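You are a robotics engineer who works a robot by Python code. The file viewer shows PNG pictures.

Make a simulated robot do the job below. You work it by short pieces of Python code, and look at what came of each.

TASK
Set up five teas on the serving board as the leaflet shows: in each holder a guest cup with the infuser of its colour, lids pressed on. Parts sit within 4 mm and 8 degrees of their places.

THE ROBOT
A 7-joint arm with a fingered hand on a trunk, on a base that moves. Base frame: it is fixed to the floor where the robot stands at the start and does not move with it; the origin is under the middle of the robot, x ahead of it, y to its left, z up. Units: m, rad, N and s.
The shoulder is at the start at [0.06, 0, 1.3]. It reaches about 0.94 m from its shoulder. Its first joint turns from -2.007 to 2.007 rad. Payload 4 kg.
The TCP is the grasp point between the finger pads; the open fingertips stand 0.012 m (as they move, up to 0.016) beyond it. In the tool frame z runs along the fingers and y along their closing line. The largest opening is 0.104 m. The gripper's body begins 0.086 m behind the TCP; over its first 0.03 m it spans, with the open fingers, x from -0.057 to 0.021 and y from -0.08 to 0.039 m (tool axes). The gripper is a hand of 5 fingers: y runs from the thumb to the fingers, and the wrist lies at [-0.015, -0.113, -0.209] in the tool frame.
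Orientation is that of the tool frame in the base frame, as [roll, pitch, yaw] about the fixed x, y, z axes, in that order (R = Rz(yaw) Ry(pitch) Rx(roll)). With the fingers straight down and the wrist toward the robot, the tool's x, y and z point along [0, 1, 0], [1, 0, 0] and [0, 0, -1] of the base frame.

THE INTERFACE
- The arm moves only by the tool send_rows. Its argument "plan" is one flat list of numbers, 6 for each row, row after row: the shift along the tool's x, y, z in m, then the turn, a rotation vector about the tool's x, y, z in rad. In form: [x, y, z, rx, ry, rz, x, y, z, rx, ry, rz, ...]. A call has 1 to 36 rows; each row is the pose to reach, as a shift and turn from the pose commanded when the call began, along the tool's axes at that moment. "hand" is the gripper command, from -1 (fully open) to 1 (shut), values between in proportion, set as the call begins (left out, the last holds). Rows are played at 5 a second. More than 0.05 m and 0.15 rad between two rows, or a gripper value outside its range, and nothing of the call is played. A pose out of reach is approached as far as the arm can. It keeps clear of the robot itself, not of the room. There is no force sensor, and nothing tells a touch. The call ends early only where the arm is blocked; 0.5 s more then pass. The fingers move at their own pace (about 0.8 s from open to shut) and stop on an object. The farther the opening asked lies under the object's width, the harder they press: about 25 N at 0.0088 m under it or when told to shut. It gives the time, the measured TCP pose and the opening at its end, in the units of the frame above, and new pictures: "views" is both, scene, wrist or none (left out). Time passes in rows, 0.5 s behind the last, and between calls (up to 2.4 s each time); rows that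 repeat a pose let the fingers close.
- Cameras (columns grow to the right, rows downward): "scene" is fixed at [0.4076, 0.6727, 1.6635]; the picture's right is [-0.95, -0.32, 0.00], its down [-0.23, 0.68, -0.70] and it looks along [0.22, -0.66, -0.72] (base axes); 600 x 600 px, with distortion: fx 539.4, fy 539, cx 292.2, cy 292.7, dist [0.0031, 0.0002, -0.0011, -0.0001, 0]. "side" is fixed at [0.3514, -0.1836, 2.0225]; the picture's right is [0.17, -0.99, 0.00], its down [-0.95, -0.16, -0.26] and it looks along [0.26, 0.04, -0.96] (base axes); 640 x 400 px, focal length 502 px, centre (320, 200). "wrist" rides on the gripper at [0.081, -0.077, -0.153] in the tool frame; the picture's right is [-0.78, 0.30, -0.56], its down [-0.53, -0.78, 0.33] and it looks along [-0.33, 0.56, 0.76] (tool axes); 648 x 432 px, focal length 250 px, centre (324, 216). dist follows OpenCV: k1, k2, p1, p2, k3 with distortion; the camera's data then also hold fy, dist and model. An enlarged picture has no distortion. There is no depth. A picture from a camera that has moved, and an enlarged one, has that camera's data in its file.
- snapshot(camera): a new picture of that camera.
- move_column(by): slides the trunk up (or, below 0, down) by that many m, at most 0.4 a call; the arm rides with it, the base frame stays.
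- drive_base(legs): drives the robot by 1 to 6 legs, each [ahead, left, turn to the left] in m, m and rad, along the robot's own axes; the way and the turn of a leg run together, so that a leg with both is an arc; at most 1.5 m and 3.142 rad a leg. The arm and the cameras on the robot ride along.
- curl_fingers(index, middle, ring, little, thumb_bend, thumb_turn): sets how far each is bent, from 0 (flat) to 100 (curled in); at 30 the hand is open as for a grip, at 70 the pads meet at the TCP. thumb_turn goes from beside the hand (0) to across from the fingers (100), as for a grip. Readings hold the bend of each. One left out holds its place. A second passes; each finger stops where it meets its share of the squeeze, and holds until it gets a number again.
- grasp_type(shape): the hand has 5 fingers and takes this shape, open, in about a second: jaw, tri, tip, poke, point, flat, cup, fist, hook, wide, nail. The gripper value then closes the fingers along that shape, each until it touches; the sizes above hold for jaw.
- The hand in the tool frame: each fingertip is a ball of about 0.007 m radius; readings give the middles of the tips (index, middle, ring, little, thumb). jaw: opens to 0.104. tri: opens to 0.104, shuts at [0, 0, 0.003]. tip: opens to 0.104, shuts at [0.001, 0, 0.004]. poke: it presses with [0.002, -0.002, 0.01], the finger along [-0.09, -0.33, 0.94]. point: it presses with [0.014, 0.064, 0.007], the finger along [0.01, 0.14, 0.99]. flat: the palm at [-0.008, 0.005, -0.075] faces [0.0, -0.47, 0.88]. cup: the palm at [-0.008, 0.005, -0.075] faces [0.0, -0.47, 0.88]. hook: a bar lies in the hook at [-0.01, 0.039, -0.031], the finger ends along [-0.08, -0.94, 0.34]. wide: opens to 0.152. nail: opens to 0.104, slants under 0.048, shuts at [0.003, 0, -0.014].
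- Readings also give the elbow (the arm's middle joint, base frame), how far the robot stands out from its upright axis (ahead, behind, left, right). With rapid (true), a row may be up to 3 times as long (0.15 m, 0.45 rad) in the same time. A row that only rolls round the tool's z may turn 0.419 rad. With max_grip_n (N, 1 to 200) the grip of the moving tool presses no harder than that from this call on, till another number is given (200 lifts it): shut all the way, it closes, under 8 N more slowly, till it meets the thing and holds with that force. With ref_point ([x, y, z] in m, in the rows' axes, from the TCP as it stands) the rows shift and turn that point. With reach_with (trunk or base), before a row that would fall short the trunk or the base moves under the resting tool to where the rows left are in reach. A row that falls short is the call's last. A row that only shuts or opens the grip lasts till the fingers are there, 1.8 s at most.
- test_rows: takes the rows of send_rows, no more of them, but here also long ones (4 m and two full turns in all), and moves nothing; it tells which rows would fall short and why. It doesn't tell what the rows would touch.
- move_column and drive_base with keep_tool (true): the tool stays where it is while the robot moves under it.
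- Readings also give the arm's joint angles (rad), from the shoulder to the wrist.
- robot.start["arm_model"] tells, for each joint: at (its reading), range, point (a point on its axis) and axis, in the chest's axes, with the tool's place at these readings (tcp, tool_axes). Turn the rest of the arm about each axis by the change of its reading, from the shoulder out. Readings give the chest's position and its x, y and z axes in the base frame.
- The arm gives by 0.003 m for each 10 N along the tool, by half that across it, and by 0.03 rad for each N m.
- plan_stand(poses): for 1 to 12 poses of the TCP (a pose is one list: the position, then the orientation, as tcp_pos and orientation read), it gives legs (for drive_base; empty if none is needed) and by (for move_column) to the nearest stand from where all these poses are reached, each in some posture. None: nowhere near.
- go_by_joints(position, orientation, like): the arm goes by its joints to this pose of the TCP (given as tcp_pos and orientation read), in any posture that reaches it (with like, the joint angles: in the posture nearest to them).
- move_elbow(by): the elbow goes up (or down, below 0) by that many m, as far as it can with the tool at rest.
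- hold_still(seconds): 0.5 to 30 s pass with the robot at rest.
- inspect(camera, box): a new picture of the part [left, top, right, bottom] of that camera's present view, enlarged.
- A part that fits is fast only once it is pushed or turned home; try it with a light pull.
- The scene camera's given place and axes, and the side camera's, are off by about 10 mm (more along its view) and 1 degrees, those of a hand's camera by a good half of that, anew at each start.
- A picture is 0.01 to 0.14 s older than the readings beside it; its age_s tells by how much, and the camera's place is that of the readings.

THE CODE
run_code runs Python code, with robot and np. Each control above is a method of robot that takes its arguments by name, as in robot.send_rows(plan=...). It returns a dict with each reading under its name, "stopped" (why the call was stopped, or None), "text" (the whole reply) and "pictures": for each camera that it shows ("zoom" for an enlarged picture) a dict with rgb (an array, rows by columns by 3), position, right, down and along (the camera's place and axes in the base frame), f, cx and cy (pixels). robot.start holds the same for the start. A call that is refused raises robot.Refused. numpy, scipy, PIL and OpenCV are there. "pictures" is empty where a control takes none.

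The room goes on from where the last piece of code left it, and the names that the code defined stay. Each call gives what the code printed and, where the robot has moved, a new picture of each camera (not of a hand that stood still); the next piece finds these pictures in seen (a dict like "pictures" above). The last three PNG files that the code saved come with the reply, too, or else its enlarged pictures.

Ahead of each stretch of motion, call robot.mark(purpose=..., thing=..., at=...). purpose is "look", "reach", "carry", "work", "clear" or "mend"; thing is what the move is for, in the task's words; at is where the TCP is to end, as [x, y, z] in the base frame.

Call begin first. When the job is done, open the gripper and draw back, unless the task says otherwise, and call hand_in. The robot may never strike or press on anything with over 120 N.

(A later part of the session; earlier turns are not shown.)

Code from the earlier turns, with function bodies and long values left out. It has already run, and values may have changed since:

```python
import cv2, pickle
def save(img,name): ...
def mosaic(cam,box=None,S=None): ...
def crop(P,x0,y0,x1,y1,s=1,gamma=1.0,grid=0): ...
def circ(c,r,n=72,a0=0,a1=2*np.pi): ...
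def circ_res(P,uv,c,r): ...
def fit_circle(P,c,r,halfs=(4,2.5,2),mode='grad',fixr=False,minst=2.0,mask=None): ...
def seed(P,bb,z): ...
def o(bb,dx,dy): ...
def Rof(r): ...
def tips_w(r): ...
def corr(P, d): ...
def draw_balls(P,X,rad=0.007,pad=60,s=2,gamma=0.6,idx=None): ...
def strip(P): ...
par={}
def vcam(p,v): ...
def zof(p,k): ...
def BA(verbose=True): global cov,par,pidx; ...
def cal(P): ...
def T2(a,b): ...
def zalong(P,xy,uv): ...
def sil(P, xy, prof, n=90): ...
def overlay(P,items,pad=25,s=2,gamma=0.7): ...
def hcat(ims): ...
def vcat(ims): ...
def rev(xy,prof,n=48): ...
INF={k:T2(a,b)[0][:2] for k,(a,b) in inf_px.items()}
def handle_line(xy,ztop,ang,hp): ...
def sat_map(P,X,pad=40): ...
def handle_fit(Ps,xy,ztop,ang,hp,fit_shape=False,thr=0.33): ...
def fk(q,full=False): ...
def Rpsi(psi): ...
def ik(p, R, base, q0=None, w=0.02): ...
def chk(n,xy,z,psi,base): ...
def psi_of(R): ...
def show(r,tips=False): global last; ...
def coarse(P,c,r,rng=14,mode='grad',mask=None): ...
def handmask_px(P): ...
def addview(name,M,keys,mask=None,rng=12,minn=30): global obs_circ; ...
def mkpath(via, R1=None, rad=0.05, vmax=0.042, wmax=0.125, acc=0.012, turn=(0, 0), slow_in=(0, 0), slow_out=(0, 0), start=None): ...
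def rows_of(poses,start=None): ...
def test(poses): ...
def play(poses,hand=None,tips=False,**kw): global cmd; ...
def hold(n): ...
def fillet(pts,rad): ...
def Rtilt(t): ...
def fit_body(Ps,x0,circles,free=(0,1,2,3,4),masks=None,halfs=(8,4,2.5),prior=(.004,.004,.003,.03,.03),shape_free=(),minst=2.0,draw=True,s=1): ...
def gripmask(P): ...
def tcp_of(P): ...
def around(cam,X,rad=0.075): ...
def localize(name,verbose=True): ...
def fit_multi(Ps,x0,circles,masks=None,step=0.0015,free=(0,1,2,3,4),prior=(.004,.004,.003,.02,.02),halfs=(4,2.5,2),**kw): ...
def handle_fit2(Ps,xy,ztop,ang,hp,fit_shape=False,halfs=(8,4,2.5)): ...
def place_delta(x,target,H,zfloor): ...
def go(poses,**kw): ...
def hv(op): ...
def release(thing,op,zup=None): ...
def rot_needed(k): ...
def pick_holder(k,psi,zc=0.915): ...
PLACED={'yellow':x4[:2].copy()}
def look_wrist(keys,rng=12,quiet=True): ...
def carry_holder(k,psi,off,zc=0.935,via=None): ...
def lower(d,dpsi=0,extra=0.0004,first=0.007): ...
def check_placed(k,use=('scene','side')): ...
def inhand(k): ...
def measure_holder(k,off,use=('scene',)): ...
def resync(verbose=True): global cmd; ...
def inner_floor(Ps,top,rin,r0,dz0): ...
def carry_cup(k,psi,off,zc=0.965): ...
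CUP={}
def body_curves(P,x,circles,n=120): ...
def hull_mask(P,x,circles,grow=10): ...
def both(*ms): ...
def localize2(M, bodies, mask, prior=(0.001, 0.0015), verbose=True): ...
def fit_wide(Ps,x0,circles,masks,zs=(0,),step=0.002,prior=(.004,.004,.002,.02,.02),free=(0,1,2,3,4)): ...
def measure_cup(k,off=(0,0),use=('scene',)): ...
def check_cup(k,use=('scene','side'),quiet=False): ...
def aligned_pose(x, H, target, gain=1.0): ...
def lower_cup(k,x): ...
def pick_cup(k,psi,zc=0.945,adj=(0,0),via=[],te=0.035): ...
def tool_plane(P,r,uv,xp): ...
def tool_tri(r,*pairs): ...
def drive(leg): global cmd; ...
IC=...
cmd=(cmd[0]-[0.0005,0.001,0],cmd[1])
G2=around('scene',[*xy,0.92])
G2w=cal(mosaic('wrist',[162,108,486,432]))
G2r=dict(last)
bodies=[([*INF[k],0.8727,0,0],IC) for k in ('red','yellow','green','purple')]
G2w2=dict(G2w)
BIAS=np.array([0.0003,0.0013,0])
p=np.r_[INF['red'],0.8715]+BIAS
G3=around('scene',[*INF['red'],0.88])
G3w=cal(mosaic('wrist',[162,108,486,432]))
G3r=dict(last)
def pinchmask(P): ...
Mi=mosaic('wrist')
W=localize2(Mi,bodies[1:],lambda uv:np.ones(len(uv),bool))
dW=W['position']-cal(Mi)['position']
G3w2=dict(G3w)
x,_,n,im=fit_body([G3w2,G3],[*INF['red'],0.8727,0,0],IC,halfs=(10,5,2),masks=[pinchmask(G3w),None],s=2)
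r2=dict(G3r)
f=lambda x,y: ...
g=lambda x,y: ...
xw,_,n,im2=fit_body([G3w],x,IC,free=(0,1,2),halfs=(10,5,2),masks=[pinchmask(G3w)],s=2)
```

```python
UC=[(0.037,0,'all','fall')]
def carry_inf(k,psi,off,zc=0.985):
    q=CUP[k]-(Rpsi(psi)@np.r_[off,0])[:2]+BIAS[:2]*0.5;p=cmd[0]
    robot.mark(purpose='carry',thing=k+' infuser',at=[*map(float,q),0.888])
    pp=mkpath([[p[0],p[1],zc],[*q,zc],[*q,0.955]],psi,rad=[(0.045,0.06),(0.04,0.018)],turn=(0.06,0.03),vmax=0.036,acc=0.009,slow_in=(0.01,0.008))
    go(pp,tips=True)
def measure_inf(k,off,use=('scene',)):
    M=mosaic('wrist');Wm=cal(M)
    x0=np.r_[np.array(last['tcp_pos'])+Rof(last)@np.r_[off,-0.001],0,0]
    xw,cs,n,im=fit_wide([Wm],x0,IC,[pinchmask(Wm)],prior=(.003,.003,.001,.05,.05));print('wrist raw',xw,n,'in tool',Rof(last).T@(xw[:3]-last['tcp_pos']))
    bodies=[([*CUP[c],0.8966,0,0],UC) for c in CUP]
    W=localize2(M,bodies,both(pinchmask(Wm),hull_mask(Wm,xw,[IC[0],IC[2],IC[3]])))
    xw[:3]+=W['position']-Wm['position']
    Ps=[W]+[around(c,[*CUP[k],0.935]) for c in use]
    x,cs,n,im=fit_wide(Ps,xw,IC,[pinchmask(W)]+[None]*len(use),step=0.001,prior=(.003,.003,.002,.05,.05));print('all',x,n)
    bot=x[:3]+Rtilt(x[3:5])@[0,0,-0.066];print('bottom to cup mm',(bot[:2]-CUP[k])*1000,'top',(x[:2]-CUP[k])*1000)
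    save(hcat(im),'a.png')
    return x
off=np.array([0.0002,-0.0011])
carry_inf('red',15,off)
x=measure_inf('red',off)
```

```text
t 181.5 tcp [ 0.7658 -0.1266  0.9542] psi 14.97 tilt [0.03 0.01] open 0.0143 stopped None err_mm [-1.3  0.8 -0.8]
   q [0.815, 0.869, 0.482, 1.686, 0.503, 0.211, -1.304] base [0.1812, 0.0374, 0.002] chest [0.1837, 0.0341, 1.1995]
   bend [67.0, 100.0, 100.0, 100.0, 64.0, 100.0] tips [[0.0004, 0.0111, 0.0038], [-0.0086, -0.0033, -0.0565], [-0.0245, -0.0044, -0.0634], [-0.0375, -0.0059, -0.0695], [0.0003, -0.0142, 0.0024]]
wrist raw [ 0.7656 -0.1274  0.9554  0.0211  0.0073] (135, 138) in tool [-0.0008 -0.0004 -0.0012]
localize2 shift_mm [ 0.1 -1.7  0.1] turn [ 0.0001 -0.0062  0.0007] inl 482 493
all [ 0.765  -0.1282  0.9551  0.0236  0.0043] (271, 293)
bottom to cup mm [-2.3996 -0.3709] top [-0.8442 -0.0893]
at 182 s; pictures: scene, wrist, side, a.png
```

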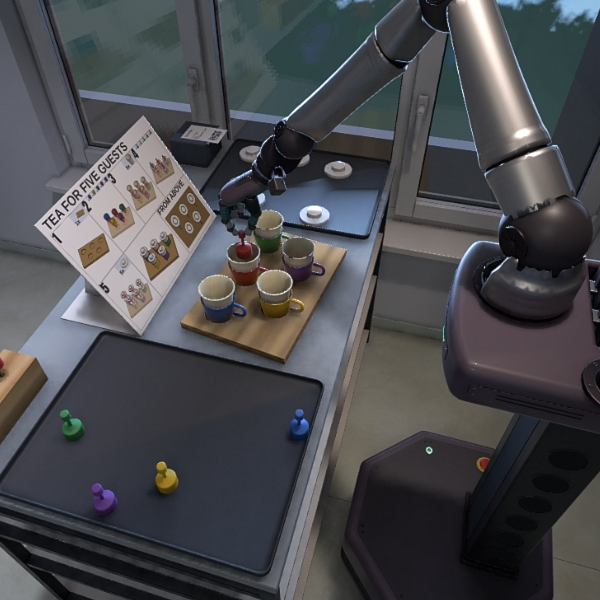

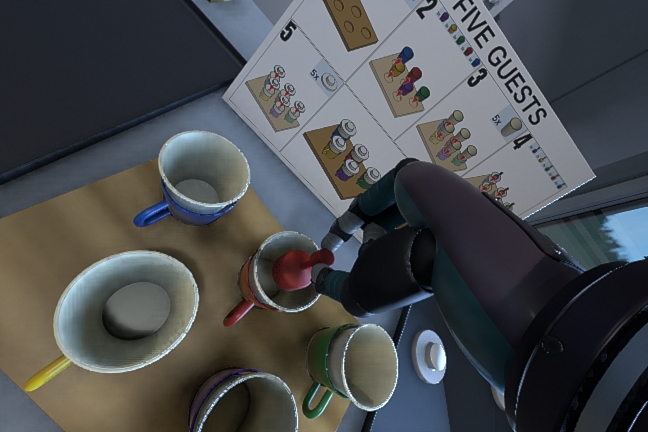

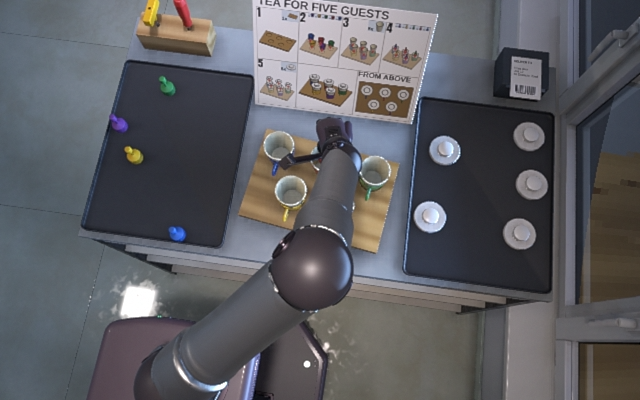

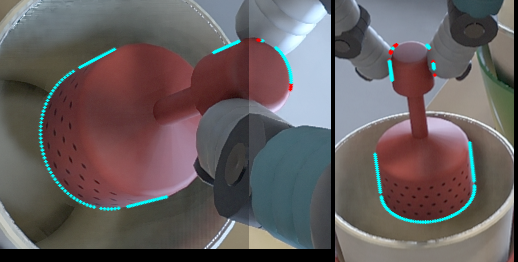

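```python
def lower_inf(k,x,zb=0.8225):
    aim=CUP[k]+0.3*(par['P_'+k]-CUP[k])
    p1,R1=aligned_pose(x,0.066,[*aim,zb]);p=cmd[0];print('move_mm',(p1-p)*1000)
    return play(mkpath([[p1[0],p1[1],p[2]-0.022],p1],R1,rad=0.01,vmax=0.018,acc=0.007,slow_out=(0.014,0.006),turn=(0,0.03)),tips=True)
lower_inf('red',x)
G4=around('scene',[*CUP['red'],0.9]);G4w=cal(mosaic('wrist',[162,108,486,432]))
xc,_,n,im=fit_multi([G4],[*CUP['red'],0.8966,0,0],UC,free=(0,1),step=0.001);print('cup',xc[:2]-CUP['red'],n)
save(crop(G4,100,100,476,476,s=2.5,gamma=.7),'a.png')
save(crop(G4w,400,250,1000,900,s=1.5,gamma=.6),'b.png')
```

```text
move_mm [  0.9725  -0.4813 -66.5542]
t 183.5 tcp [ 0.7681 -0.1277  0.8882] psi 14.91 tilt [1.37 0.13] open 0.0145 stopped None err_mm [ 0.1  0.1 -0.2]
   q [0.89, 1.073, 0.579, 1.655, 0.449, 0.07, -1.401] base [0.1812, 0.0374, 0.002] chest [0.1836, 0.0339, 1.1996]
   bend [67.0, 100.0, 100.0, 100.0, 64.0, 100.0] tips [[0.0004, 0.0111, 0.0038], [-0.0086, -0.0033, -0.0565], [-0.0245, -0.0044, -0.0634], [-0.0375, -0.0059, -0.0695], [0.0003, -0.0142, 0.0024]]
cup [0.0003 0.0004] (66, 77)
at 183 s; pictures: scene, wrist, side, a.png, b.png
```

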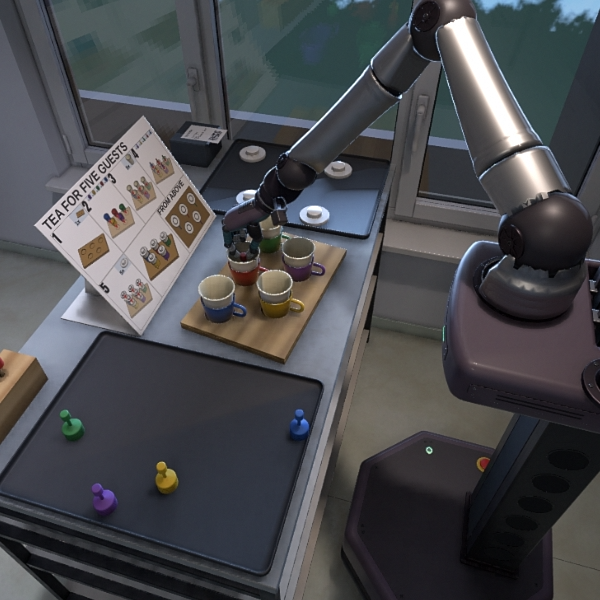

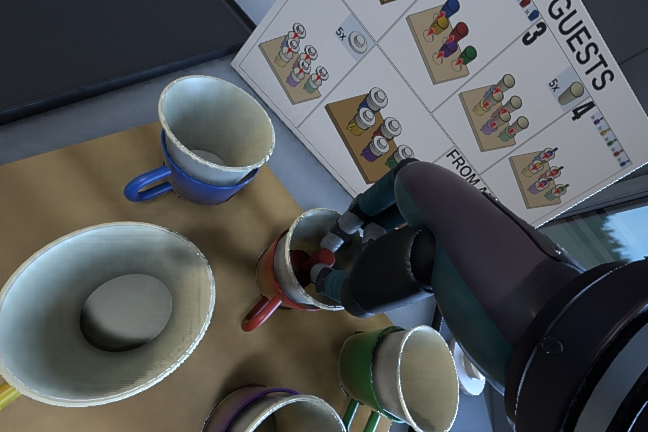

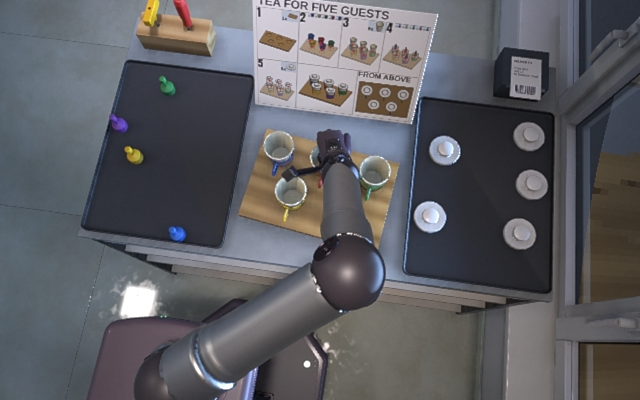

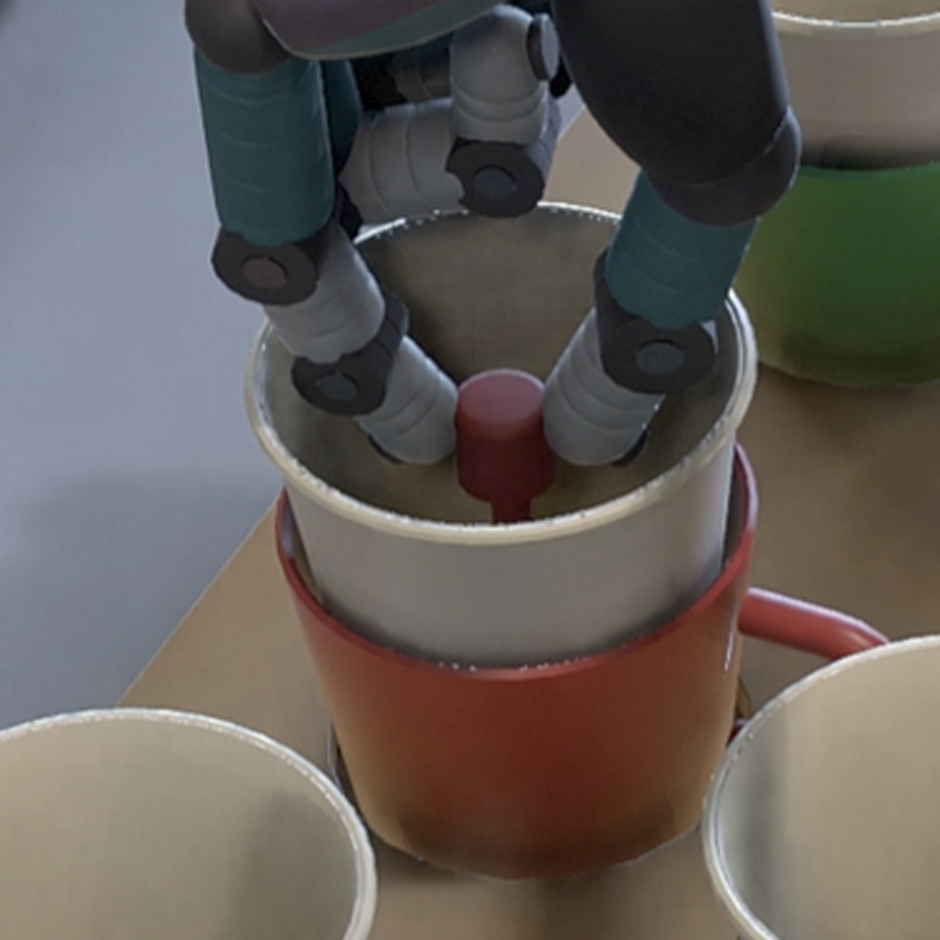

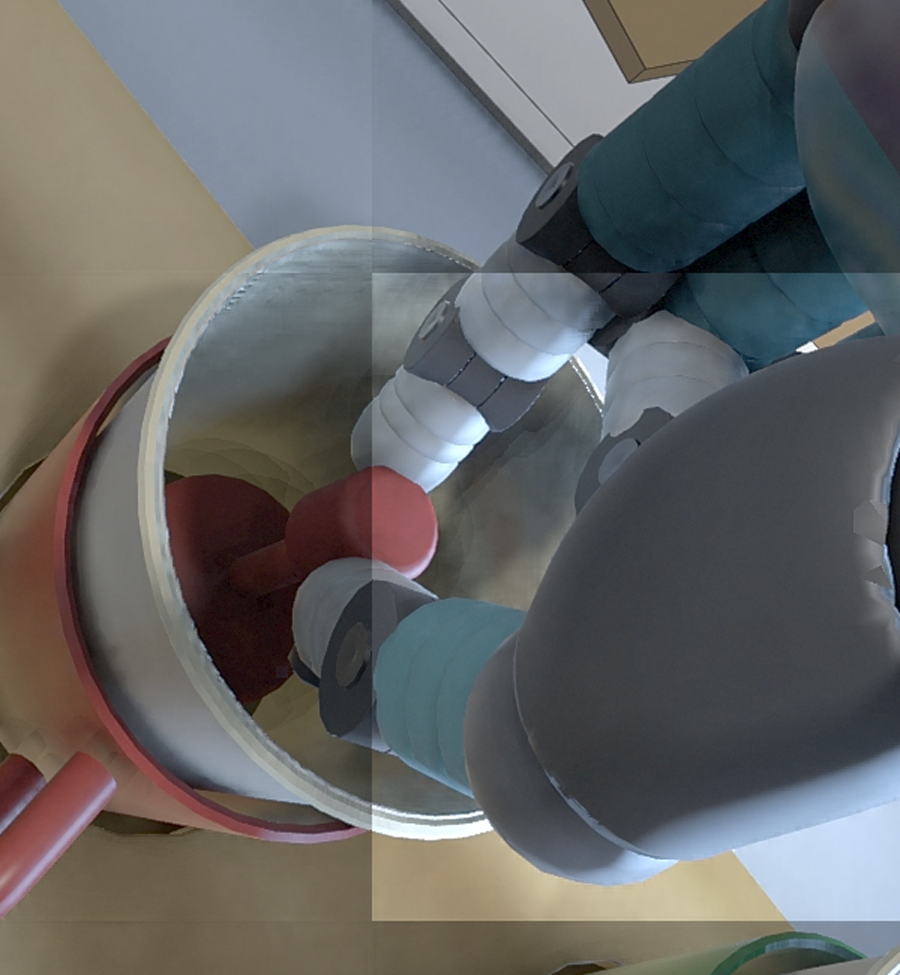

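```python
def release_inf(k,yoff):
    p,R=cmd;s=R@np.array([0,yoff,0]);robot.mark(purpose='clear',thing=k+' infuser',at=[float(p[0]),float(p[1]),0.925])
    poses=[cmd]+[(p+s+[0,0,z],R) for z in (0.002,0.008,0.02,0.036)]
    return play(poses,hand=hv(0.0185),tips=True)
def reach_inf(k,psi,zc=0.94,zh=0.893):
    xy=INF[k]+BIAS[:2];p=cmd[0];robot.mark(purpose='reach',thing=k+' infuser',at=[*map(float,xy),0.8715])
    d=xy-p[:2];d/=np.linalg.norm(d)
    pp=mkpath([[p[0]+0.01*d[0],p[1]+0.01*d[1],zc],[*xy,zc-0.005],[*xy,zh]],psi,rad=[(0.012,0.03),(0.05,0.03)],turn=(0.01,0.03))
    go(pp,hand=hv(0.027),tips=True)
def aim_inf(k):
    M=mosaic('wrist',[162,108,486,432]);Wm=cal(M)
    x,_,n,im=fit_wide([Wm],[*INF[k],0.8727,0,0],IC,[pinchmask2(Wm)],free=(0,1,2),prior=(.004,.004,.0012,.02,.02))
    o_=Rof(last).T@(x[:3]-last['tcp_pos']);print('knob in tool',o_,n,'map',x[:3]-np.r_[INF[k],0.8727])
    return o_,im[0]
def pinchmask2(P):
    S=P['f']/249.83
    poly=np.array([[395,158],[420,158],[520,222],[590,268],[648,255],[648,432],[520,432],[470,355],[430,305],[375,325],[345,320],[312,303],[304,288],[308,270],[330,272],[347,276],[352,255],[335,247],[324,238],[328,222],[350,200],[362,185]],np.float32)
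    def m(uv):
        q=(uv-[P['cx'],P['cy']])/S+[324,216]
        return np.array([cv2.pointPolygonTest(poly,(float(a),float(b)),False)<0 for a,b in q])
    return m
KC=[(0.0068,-0.0003,'all'),(0.0075,-0.0025,'side','grad',(0.0075,-0.0115))]
INFP={}
def check_inf(k,use=('scene','side')):
    Ps=[around(c,[*CUP[k],0.89]) for c in use]
    xc,cs,n,im=fit_multi(Ps,[*CUP[k],0.8966,0,0],UC,free=(0,1),step=0.001,s=1.5)
    print(k,'cup moved',np.round((xc[:2]-CUP[k])*1000,1),n,'to holder',np.round((xc[:2]-PLACED[k])*1000,1));CUP[k]=xc[:2].copy()
    x,cs,n,im=fit_wide(Ps,[*CUP[k],0.8875,0,0],[IC[3],IC[1],(0.017,-0.044,'none')],[None]*len(Ps),free=(0,1,2),step=0.0015,prior=(.004,.004,.002,.02,.02))
    print(k,'infuser top',x[:3],n,'to cup',np.round((x[:2]-CUP[k])*1000,1),'to pocket',np.round((x[:2]-par['P_'+k])*1000,1));INFP[k]=x[:3].copy()
    return hcat([overlay(P,[circ([*CUP[k],0.8966],0.037,48),circ(x[:3],0.0068,16),circ([x[0],x[1],x[2]-0.0425],0.017,24)],s=2) for P in Ps])
release_inf('red',-0.001)
reach_inf('yellow',15)
o_,im=aim_inf('yellow');save(im,'b.png')
save(check_inf('red'),'a.png')
```

```text
t 185.4 tcp [ 0.7678 -0.1274  0.9229] psi 15.03 tilt [1.36 0.13] open 0.0192 stopped None err_mm [ 0.7  0.7 -1.5]
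   q [0.874, 0.972, 0.559, 1.682, 0.464, 0.122, -1.353] base [0.1812, 0.0374, 0.002] chest [0.1835, 0.0342, 1.1995]
   bend [62.0, 93.0, 95.0, 96.0, 63.0, 100.0] tips [[-0.0002, 0.016, 0.0038], [-0.0081, -0.0035, -0.0468], [-0.0258, -0.0071, -0.0565], [-0.0358, -0.0093, -0.0621], [-0.0002, -0.0177, 0.0034]]
t 189.9 tcp [0.7206 0.3625 0.8934] psi 14.85 tilt [-0.04  0.29] open 0.027 stopped None err_mm [0.9 1.2 0.4]
   q [-0.269, 1.03, 0.511, 1.651, 1.229, -0.548, -1.223] base [0.1812, 0.0374, 0.002] chest [0.1836, 0.0365, 1.1991]
   bend [59.0, 93.0, 95.0, 96.0, 60.0, 100.0] tips [[0.0001, 0.0195, 0.0035], [-0.0081, -0.0035, -0.0468], [-0.0258, -0.0071, -0.0565], [-0.0358, -0.0093, -0.0621], [-0.0006, -0.0217, 0.0033]]
knob in tool [-0.0004 -0.0018  0.0211] (159, 161) map [-0.0004  0.0017 -0.0004]
red cup moved [ 0. -0.] (144, 145) to holder [-0.6  1.3]
red infuser top [ 0.768  -0.1282  0.8872] (59, 71) to cup [ 2.2 -0. ] to pocket [1.8 1.8]
at 190 s; pictures: scene, wrist, side, b.png, a.png
```

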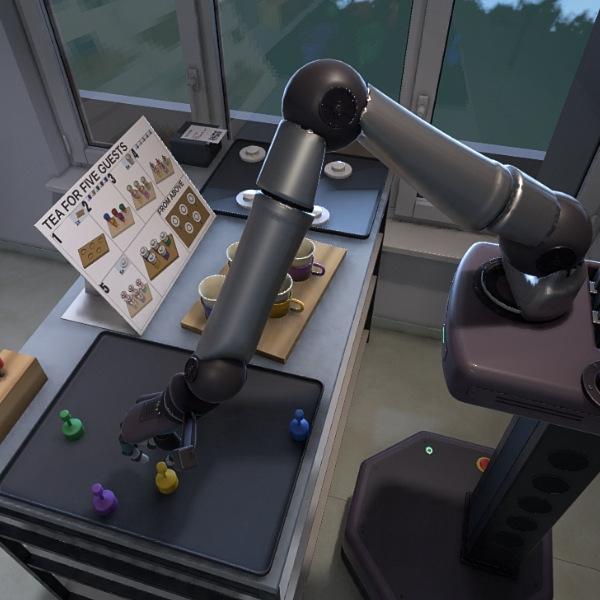

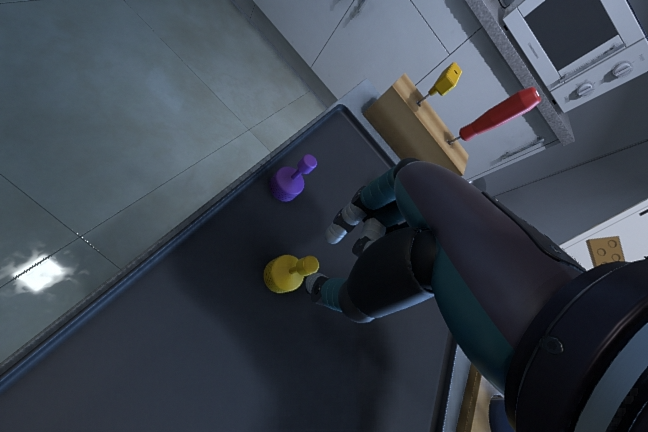

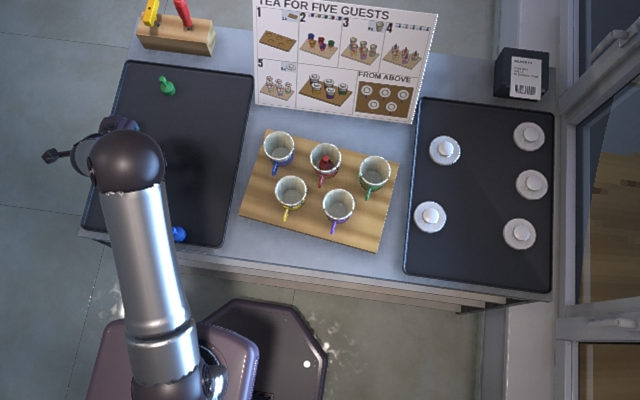

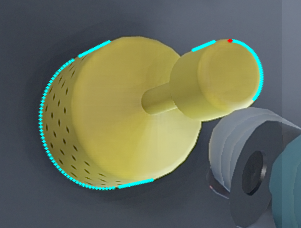

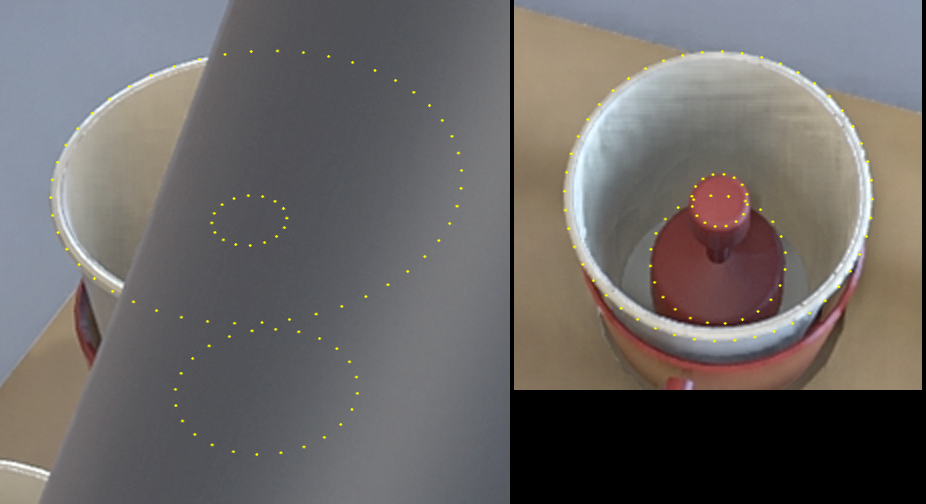

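```python
def err_now(): return np.array(last['tcp_pos'])-cmd[0]
def grab_inf(k,o_):
    R=cmd[1];p1=cmd[0]+R@(o_-np.array([0.0,-0.0008,-0.001]))+0.3*err_now()
    play(mkpath([[p1[0],p1[1],p1[2]+0.011],p1],rad=0.004,vmax=0.01,acc=0.006))
    play(hold(1),hand=hv(0.010),max_grip_n=5,tips=True)
    M=mosaic('wrist',[162,108,486,432]);Wm=cal(M)
    x0=np.r_[np.array(last['tcp_pos'])+Rof(last)@[0,-0.001,-0.001],0,0]
    x,_,n,im=fit_wide([Wm],x0,IC,[pinchmask(Wm)],prior=(.003,.003,.001,.05,.05));o2=Rof(last).T@(x[:3]-last['tcp_pos']);print('held',x,n,'in tool',o2)
    save(crop(M,400,350,900,850,gamma=.6),'b.png')
    assert 0.011<last['opening']<0.0165 and abs(o2[0])<0.0025 and abs(o2[1]+0.001)<0.004
    return o2[:2]
def lower_inf(k,x,zb=0.8222):
    aim=CUP[k]+0.3*(par['P_'+k]-CUP[k])
    p1,R1=aligned_pose(x,0.066,[*aim,zb]);p1=p1+0.4*err_now();p=cmd[0];print('move_mm',(p1-p)*1000)
    return play(mkpath([[p1[0],p1[1],p[2]-0.022],p1],R1,rad=0.01,vmax=0.018,acc=0.007,slow_out=(0.014,0.006),turn=(0,0.03)),tips=True)
off=grab_inf('yellow',o_)
carry_inf('yellow',15,off)
x=measure_inf('yellow',off)
save(check_inf('red'),'c.png')
```

```text
t 191.0 tcp [0.721  0.3613 0.8732] psi 14.85 tilt [-0.04  0.29] open 0.027 stopped None err_mm [1.8 0.3 2.2]
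   q [-0.278, 1.08, 0.501, 1.632, 1.161, -0.553, -1.166] base [0.1812, 0.0374, 0.002] chest [0.1836, 0.0366, 1.1991]
t 192.2 tcp [0.7209 0.3612 0.8731] psi 14.85 tilt [-0.04  0.29] open 0.0119 stopped None err_mm [1.7 0.2 2.1]
   q [-0.278, 1.08, 0.501, 1.632, 1.161, -0.553, -1.164] base [0.1812, 0.0374, 0.002] chest [0.1836, 0.0366, 1.1991]
   bend [65.0, 96.0, 98.0, 99.0, 67.0, 100.0] tips [[0.001, 0.0127, 0.0042], [-0.0082, -0.0042, -0.0525], [-0.0255, -0.0074, -0.0603], [-0.0363, -0.0076, -0.0665], [-0.0003, -0.0116, 0.0031]]
held [0.7206 0.361  0.8734 0.0153 0.0102] (138, 138) in tool [-0.0001 -0.0003 -0.0003]
t 197.4 tcp [ 0.6728 -0.0589  0.9539] psi 14.85 tilt [-0.07  0.4 ] open 0.0126 stopped None err_mm [ 1.2  0.  -1.1]
   q [1.026, 0.785, 0.731, 2.082, 0.48, -0.056, -1.321] base [0.1812, 0.0374, 0.002] chest [0.182, 0.0341, 1.1993]
   bend [65.0, 99.0, 100.0, 100.0, 66.0, 100.0] tips [[0.001, 0.0127, 0.0042], [-0.0081, -0.0038, -0.0565], [-0.0241, -0.0048, -0.062], [-0.0369, -0.0063, -0.0688], [-0.0003, -0.0116, 0.0031]]
wrist raw [ 0.6726 -0.0591  0.9567  0.0311  0.0111] (134, 138) in tool [-0.0001 -0.0003 -0.0028]
localize2 shift_mm [ 0.6 -2.2  1. ] turn [ 0.0015 -0.0035  0.0003] inl 367 377
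all [ 0.674  -0.0611  0.9561  0.0411  0.0058] (273, 298)
bottom to cup mm [ 0.0941 -1.7831] top [ 2.8077 -1.3991]
red cup moved [-0.  0.] (160, 168) to holder [-0.6  1.3]
red infuser top [ 0.7666 -0.1282  0.8904] (115, 151) to cup [ 0.8 -0.1] to pocket [0.4 1.8]
at 197 s; pictures: scene, wrist, side, b.png, a.png, c.png
```

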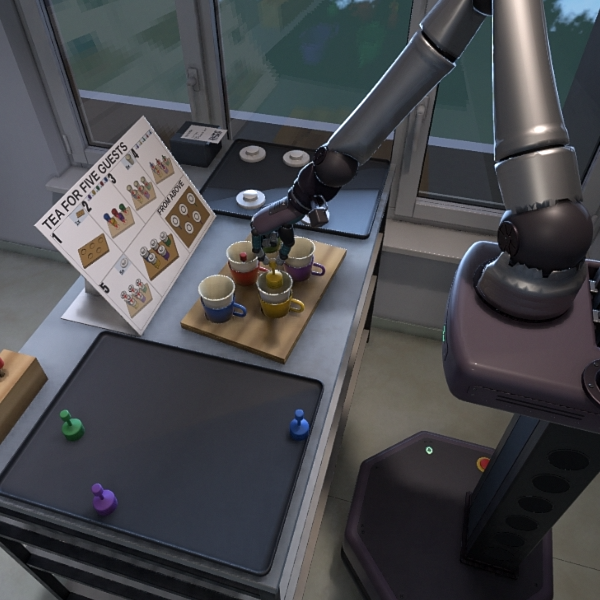

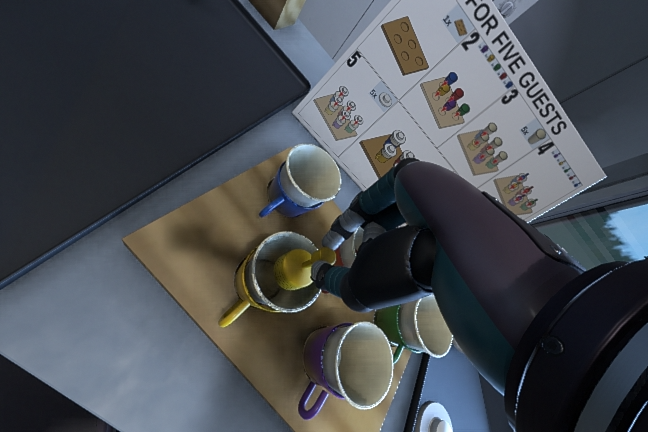

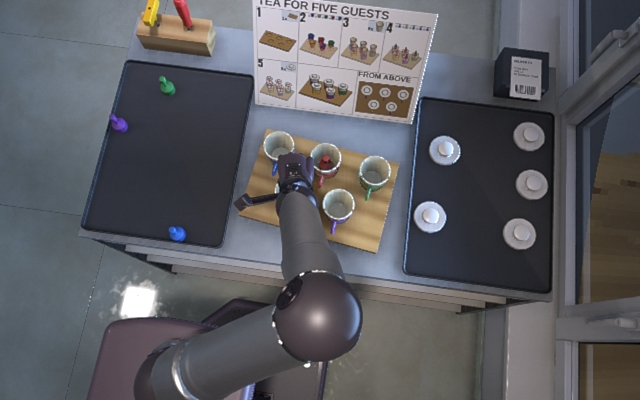

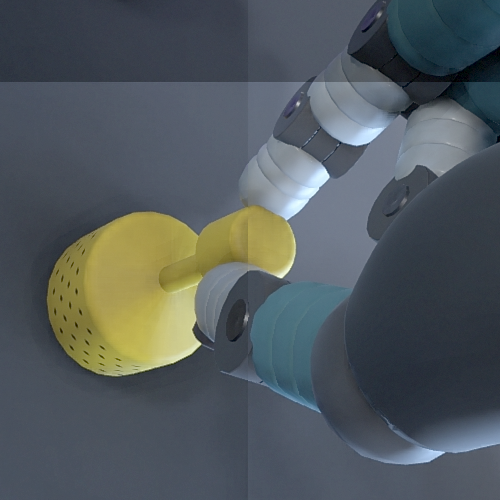

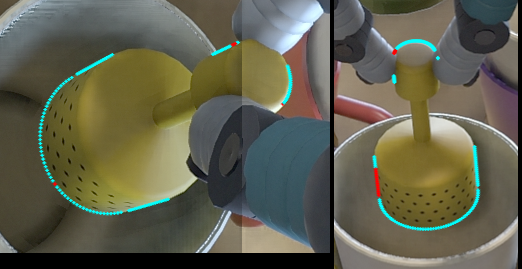

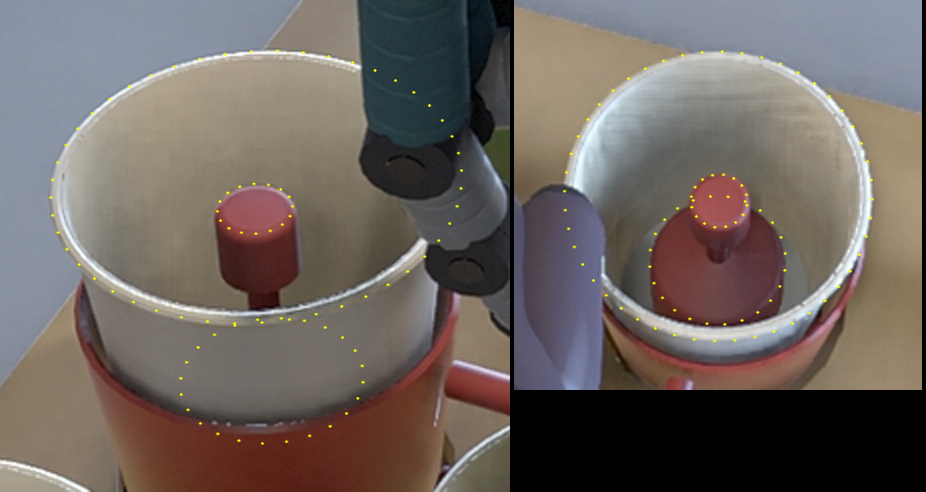

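```python
lower_inf('yellow',x,zb=0.8245)
release_inf('yellow',0.0)
resync()
reach_inf('purple',15)
o_,im=aim_inf('purple')
off=grab_inf('purple',o_)
carry_inf('purple',15,off)
x=measure_inf('purple',off)
save(check_inf('yellow'),'c.png')
```

```text
move_mm [ -2.2991   1.7764 -66.1365]
t 199.5 tcp [ 0.6683 -0.0565  0.8909] psi 14.91 tilt [2.4 0.7] open 0.0126 stopped None err_mm [-1.   0.6  2. ]
   q [1.115, 1.084, 0.794, 2.073, 0.356, -0.264, -1.428] base [0.1812, 0.0374, 0.002] chest [0.182, 0.0339, 1.1997]
   bend [65.0, 99.0, 100.0, 100.0, 66.0, 100.0] tips [[0.001, 0.0127, 0.0042], [-0.0081, -0.0038, -0.0565], [-0.0241, -0.0048, -0.062], [-0.0369, -0.0063, -0.0688], [-0.0003, -0.0116, 0.0031]]
t 201.4 tcp [ 0.6696 -0.0577  0.9251] psi 14.91 tilt [2.41 0.64] open 0.0191 stopped None err_mm [ 0.3 -0.6  0.2]
   q [1.112, 0.951, 0.808, 2.101, 0.408, -0.195, -1.389] base [0.1812, 0.0374, 0.002] chest [0.1818, 0.0342, 1.1997]
   bend [62.0, 93.0, 95.0, 96.0, 63.0, 100.0] tips [[0.0002, 0.0167, 0.0044], [-0.0085, -0.0029, -0.0471], [-0.0249, -0.0072, -0.0552], [-0.0358, -0.0091, -0.0607], [0.0002, -0.0169, 0.0027]]
resync mm [ 0.07  0.31 -0.29] deg [ 0.098 -0.006 -0.068] rms [0.99 0.64 1.37 1.68 0.47 0.53]
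t 206.0 tcp [0.7984 0.4231 0.8947] psi 14.74 tilt [ 0.21 -0.  ] open 0.0267 stopped None err_mm [0.3 0.1 1.7]
   q [-0.248, 1.271, 0.735, 1.23, 1.428, -0.686, -1.693] base [0.1812, 0.0374, 0.002] chest [0.1825, 0.0371, 1.198]
   bend [59.0, 93.0, 95.0, 96.0, 59.0, 100.0] tips [[-0.0006, 0.0202, 0.004], [-0.0085, -0.0029, -0.0471], [-0.0249, -0.0072, -0.0552], [-0.0358, -0.0091, -0.0607], [0.0, -0.0215, 0.003]]
knob in tool [0.0006 0.0002 0.0231] (160, 165) map [ 0.0007  0.002  -0.0011]
t 207.2 tcp [0.7992 0.4248 0.8685] psi 14.74 tilt [ 0.1  -0.03] open 0.0267 stopped None err_mm [ 0.2  0.9 -0.9]
   q [-0.265, 1.314, 0.712, 1.203, 1.393, -0.667, -1.662] base [0.1812, 0.0374, 0.002] chest [0.1825, 0.0372, 1.198]
t 208.4 tcp [0.7992 0.4248 0.8686] psi 14.74 tilt [ 0.21 -0.  ] open 0.0134 stopped None err_mm [ 0.2  0.9 -0.8]
   q [-0.265, 1.314, 0.712, 1.203, 1.393, -0.667, -1.66] base [0.1812, 0.0374, 0.002] chest [0.1825, 0.0372, 1.198]
   bend [67.0, 95.0, 97.0, 99.0, 64.0, 100.0] tips [[0.0008, 0.0112, 0.0039], [-0.0093, -0.0023, -0.0509], [-0.0252, -0.0066, -0.0594], [-0.0362, -0.0083, -0.0644], [0.0001, -0.0156, 0.0038]]
held [ 0.7973  0.4229  0.8725  0.009  -0.    ] (130, 132) in tool [-0.0013 -0.0023 -0.0039]
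t 214.7 tcp [ 0.659  -0.1735  0.9553] psi 14.85 tilt [-0.06 -0.13] open 0.0133 stopped None err_mm [0.9 0.2 0.3]
   q [1.077, 0.759, 0.483, 1.923, 0.932, 0.267, -1.902] base [0.1812, 0.0374, 0.002] chest [0.1843, 0.0354, 1.1991]
   bend [67.0, 99.0, 100.0, 100.0, 64.0, 100.0] tips [[0.0008, 0.0112, 0.0039], [-0.0096, -0.0034, -0.0563], [-0.0247, -0.0055, -0.0637], [-0.036, -0.0061, -0.0685], [0.0001, -0.0144, 0.0021]]
wrist raw [ 0.6583 -0.1739  0.9591  0.0201 -0.0008] (133, 137) in tool [-0.0002 -0.0007 -0.0038]
localize2 shift_mm [-0.5 -1.7  0.6] turn [-0.0004 -0.0009 -0.0009] inl 438 442
all [ 0.6583 -0.1758  0.959   0.0266 -0.0024] (254, 270)
bottom to cup mm [0.4183 0.5691] top [2.1768 0.411 ]
yellow cup moved [0. 0.] (218, 226) to holder [ 1.4 -0.2]
yellow infuser top [ 0.6709 -0.058   0.8903] (139, 165) to cup [-0.3  1.7] to pocket [-0.2  0.5]
at 215 s; pictures: scene, wrist, side, b.png, a.png, c.png
```

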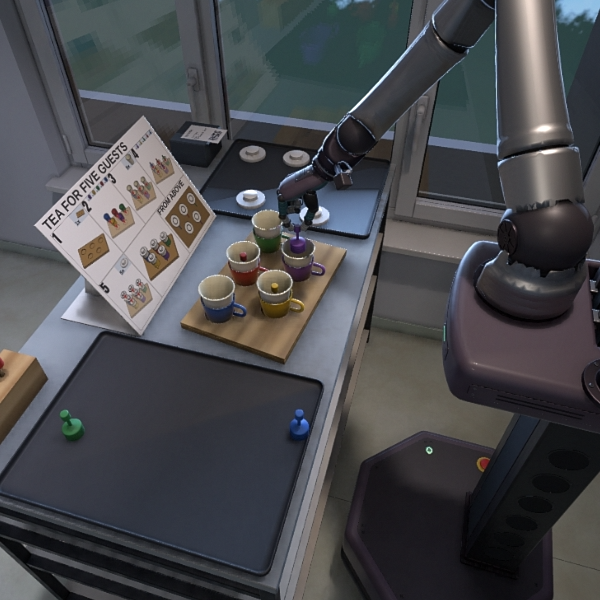

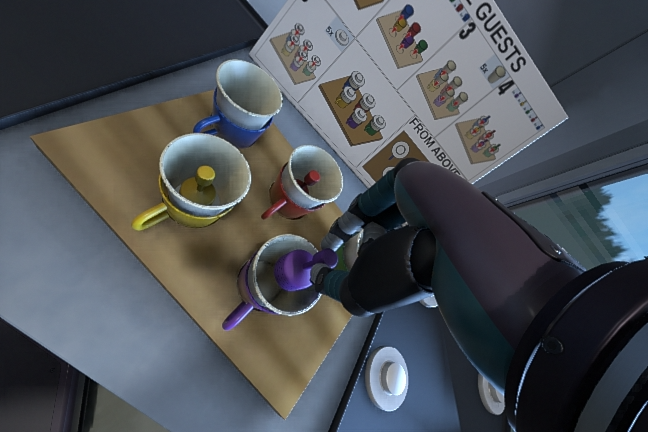

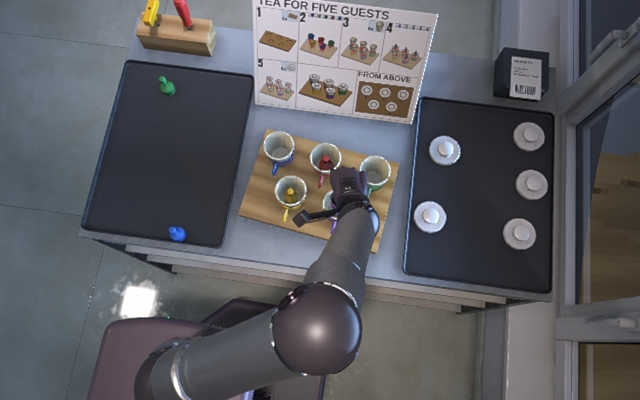

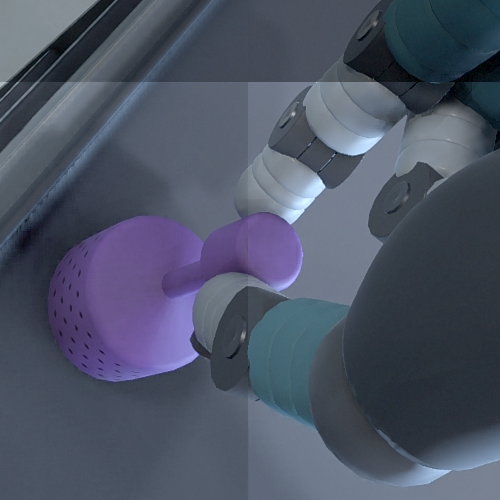

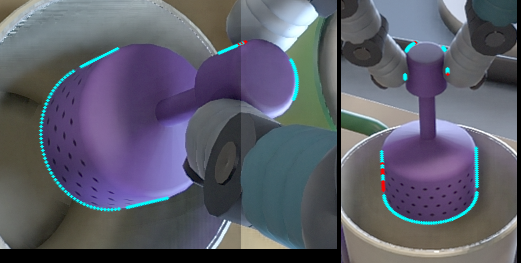

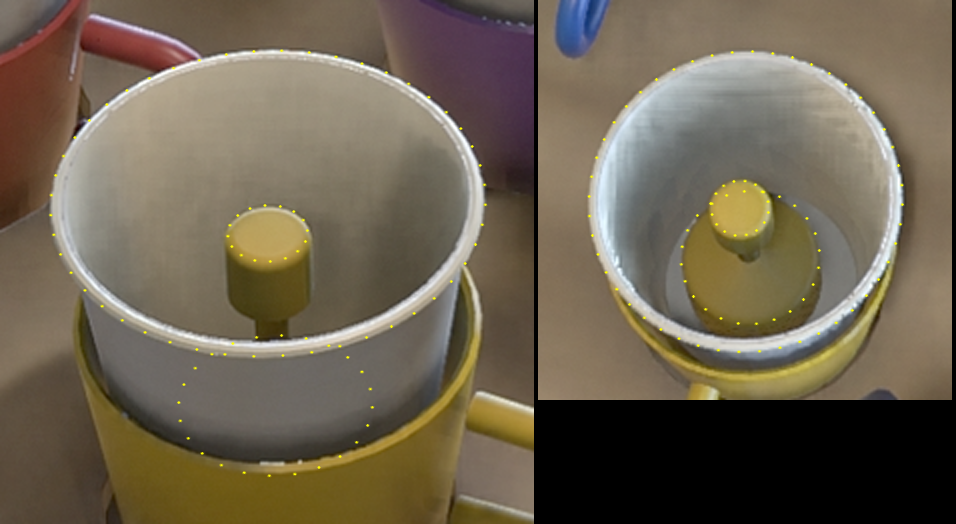

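```python
lower_inf('purple',x,zb=0.8248)
release_inf('purple',-0.001)
resync()
reach_inf('green',15)
o_,im=aim_inf('green')
off=grab_inf('green',o_*[1,1,0]+[0,0,0.5*(o_[2]+last['tcp_pos'][2]-0.8727)])
carry_inf('green',15,off)
x=measure_inf('green',off)
save(check_inf('purple'),'c.png')
```

```text
move_mm [ -1.4034  -0.726  -68.0535]
t 216.7 tcp [ 0.6583 -0.1741  0.8874] psi 14.98 tilt [ 1.63 -0.22] open 0.0133 stopped None err_mm [1.6 0.3 0.5]
   q [1.257, 1.051, 0.682, 1.897, 0.908, 0.051, -2.119] base [0.1812, 0.0374, 0.002] chest [0.1842, 0.0351, 1.1991]
   bend [67.0, 99.0, 100.0, 100.0, 64.0, 100.0] tips [[0.0008, 0.0112, 0.0039], [-0.0096, -0.0034, -0.0563], [-0.0247, -0.0055, -0.0637], [-0.036, -0.0061, -0.0685], [0.0001, -0.0144, 0.0021]]
t 218.7 tcp [ 0.6553 -0.1743  0.9237] psi 14.98 tilt [ 1.48 -0.08] open 0.02 stopped None err_mm [-0.5  0.4  0.8]
   q [1.201, 0.899, 0.614, 1.932, 0.986, 0.148, -2.087] base [0.1812, 0.0374, 0.002] chest [0.1843, 0.0354, 1.1992]
   bend [62.0, 93.0, 95.0, 96.0, 62.0, 100.0] tips [[0.0, 0.0159, 0.0043], [-0.0081, -0.0046, -0.0487], [-0.0251, -0.0077, -0.0548], [-0.0365, -0.0077, -0.0619], [0.0006, -0.0171, 0.0028]]
resync mm [-0.    0.18  0.17] deg [-0.026 -0.016 -0.024] rms [0.97 0.66 1.31 1.45 0.75 0.94]
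t 223.3 tcp [0.923  0.3248 0.8944] psi 15.02 tilt [-0.08 -0.26] open 0.0273 stopped None err_mm [1.3 0.7 1.4]
   q [-0.052, 1.435, 0.888, 0.906, 1.607, -0.644, -2.267] base [0.1812, 0.0374, 0.002] chest [0.1842, 0.037, 1.2013]
   bend [59.0, 93.0, 95.0, 96.0, 59.0, 100.0] tips [[0.0, 0.0193, 0.0037], [-0.0079, -0.0048, -0.0472], [-0.0251, -0.0077, -0.0548], [-0.0365, -0.0077, -0.0619], [-0.0004, -0.0214, 0.0029]]
knob in tool [ 0.0001 -0.0015  0.0228] (158, 164) map [ 0.0001  0.0016 -0.0011]
t 224.6 tcp [0.9213 0.3247 0.8708] psi 15.02 tilt [-0.08 -0.26] open 0.0273 stopped None err_mm [-0.   0.5  0.6]
   q [-0.065, 1.473, 0.871, 0.883, 1.587, -0.616, -2.25] base [0.1812, 0.0374, 0.002] chest [0.1842, 0.0371, 1.2013]
t 226.0 tcp [0.9213 0.3245 0.8708] psi 14.97 tilt [-0.08 -0.26] open 0.0126 stopped None err_mm [-0.   0.3  0.6]
   q [-0.065, 1.473, 0.871, 0.883, 1.587, -0.616, -2.25] base [0.1812, 0.0374, 0.002] chest [0.1842, 0.0371, 1.2013]
   bend [66.0, 96.0, 98.0, 99.0, 64.0, 100.0] tips [[0.0011, 0.0113, 0.0045], [-0.0085, -0.0026, -0.0518], [-0.0254, -0.0069, -0.0602], [-0.0363, -0.0086, -0.0655], [0.0001, -0.0151, 0.002]]
held [0.9193 0.3247 0.8729 0.0065 0.0059] (138, 148) in tool [ 0.0007 -0.0019 -0.0021]
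would fall short: row 19, 20, 21, 22, 23, 24, 25 (row 19: joint 7 at its end (1 is at the shoulder); short by 0.026 m and 0.0 rad; another posture of the arm reaches the last pose; with reach_with the robot looks for a place from which the rows are in reach)
fingertips at the last pose, as now bent (base frame): [[0.765, -0.246, 0.951], [0.754, -0.258, 1.007], [0.754, -0.275, 1.015], [0.756, -0.286, 1.021], [0.74, -0.253, 0.953]]
Traceback (most recent call last):
  File "code70", line 8, in <module>
    carry_inf('green',15,off)
    ~~~~~~~~~^^^^^^^^^^^^^^^^
  File "code65", line 7, in carry_inf
    go(pp,tips=True)
    ~~^^^^^^^^^^^^^^
  File "code34", line 5, in go
    print(t['text']);raise RuntimeError('not in reach')
                     ^^^^^^^^^^^^^^^^^^^^^^^^^^^^^^^^^^
RuntimeError: not in reach
at 226 s; pictures: scene, wrist, side, b.png
```

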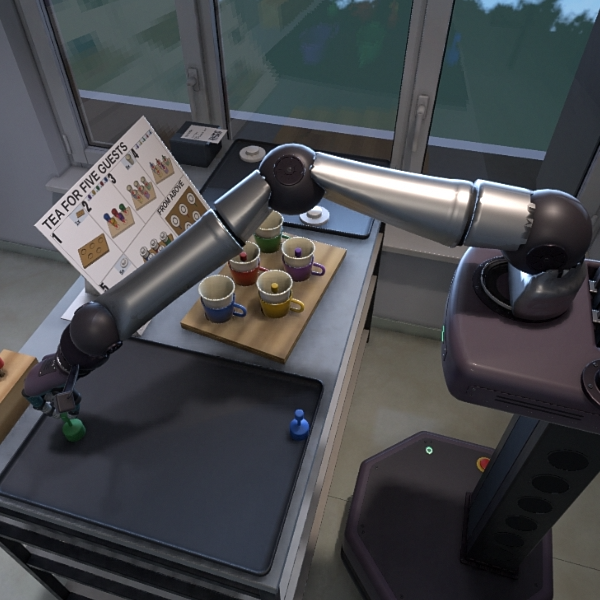

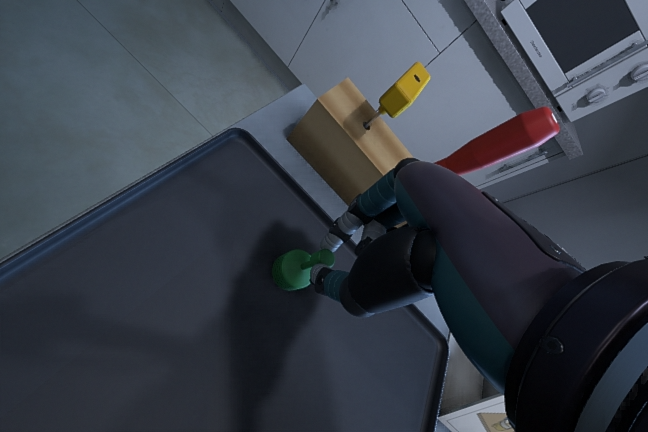

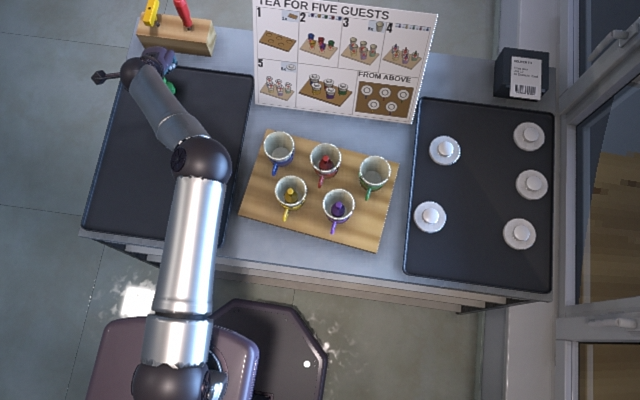

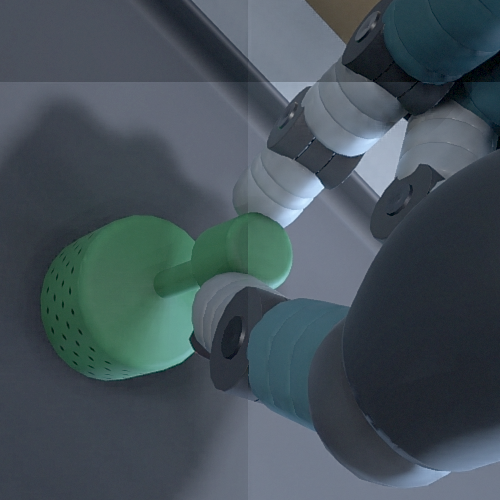

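```python
def inf_path(k,psi,off,via=[],zc=0.985,te=0.03):
    q=CUP[k]-(Rpsi(psi)@np.r_[off,0])[:2]+BIAS[:2]*0.5;p=cmd[0]
    return mkpath([[p[0],p[1],zc]]+[[*v,zc] for v in via]+[[*q,zc],[*q,0.955]],psi,rad=[(0.045,0.06)]+[0.15]*len(via)+[(0.04,0.018)],turn=(0.06,te),vmax=0.036,acc=0.009,slow_in=(0.01,0.008))
for psi in (15,0,-15,-30):
    for via in ([],[(0.76,0.1)],[(0.70,0.1)]):
        pp=inf_path('green',psi,off,via);t=robot.test_rows(plan=rows_of(pp));print(psi,via,len(pp),t['text'].split('\n')[0][:110])
save(check_inf('purple'),'c.png')
```

```text
15 [] 25 would fall short: row 19, 20, 21, 22, 23, 24, 25 (row 19: joint 7 at its end (1 is at the shoulder); short by 
15 [(0.76, 0.1)] 26 would fall short: row 20, 21, 22, 23, 24, 25, 26 (row 20: joint 7 at its end (1 is at the shoulder); short by 
15 [(0.7, 0.1)] 27 every row is in reach
0 [] 25 every row is in reach
0 [(0.76, 0.1)] 26 every row is in reach
0 [(0.7, 0.1)] 27 every row is in reach
-15 [] 25 every row is in reach
-15 [(0.76, 0.1)] 26 every row is in reach
-15 [(0.7, 0.1)] 27 every row is in reach
-30 [] 25 every row is in reach
-30 [(0.76, 0.1)] 26 every row is in reach
-30 [(0.7, 0.1)] 27 every row is in reach
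purple cup moved [0. 0.] (221, 224) to holder [-0.9  1. ]
purple infuser top [ 0.6568 -0.1768  0.8901] (158, 160) to cup [ 0.7 -0.6] to pocket [-0.3  0.7]
at 226 s; pictures: scene, wrist, side, c.png
```

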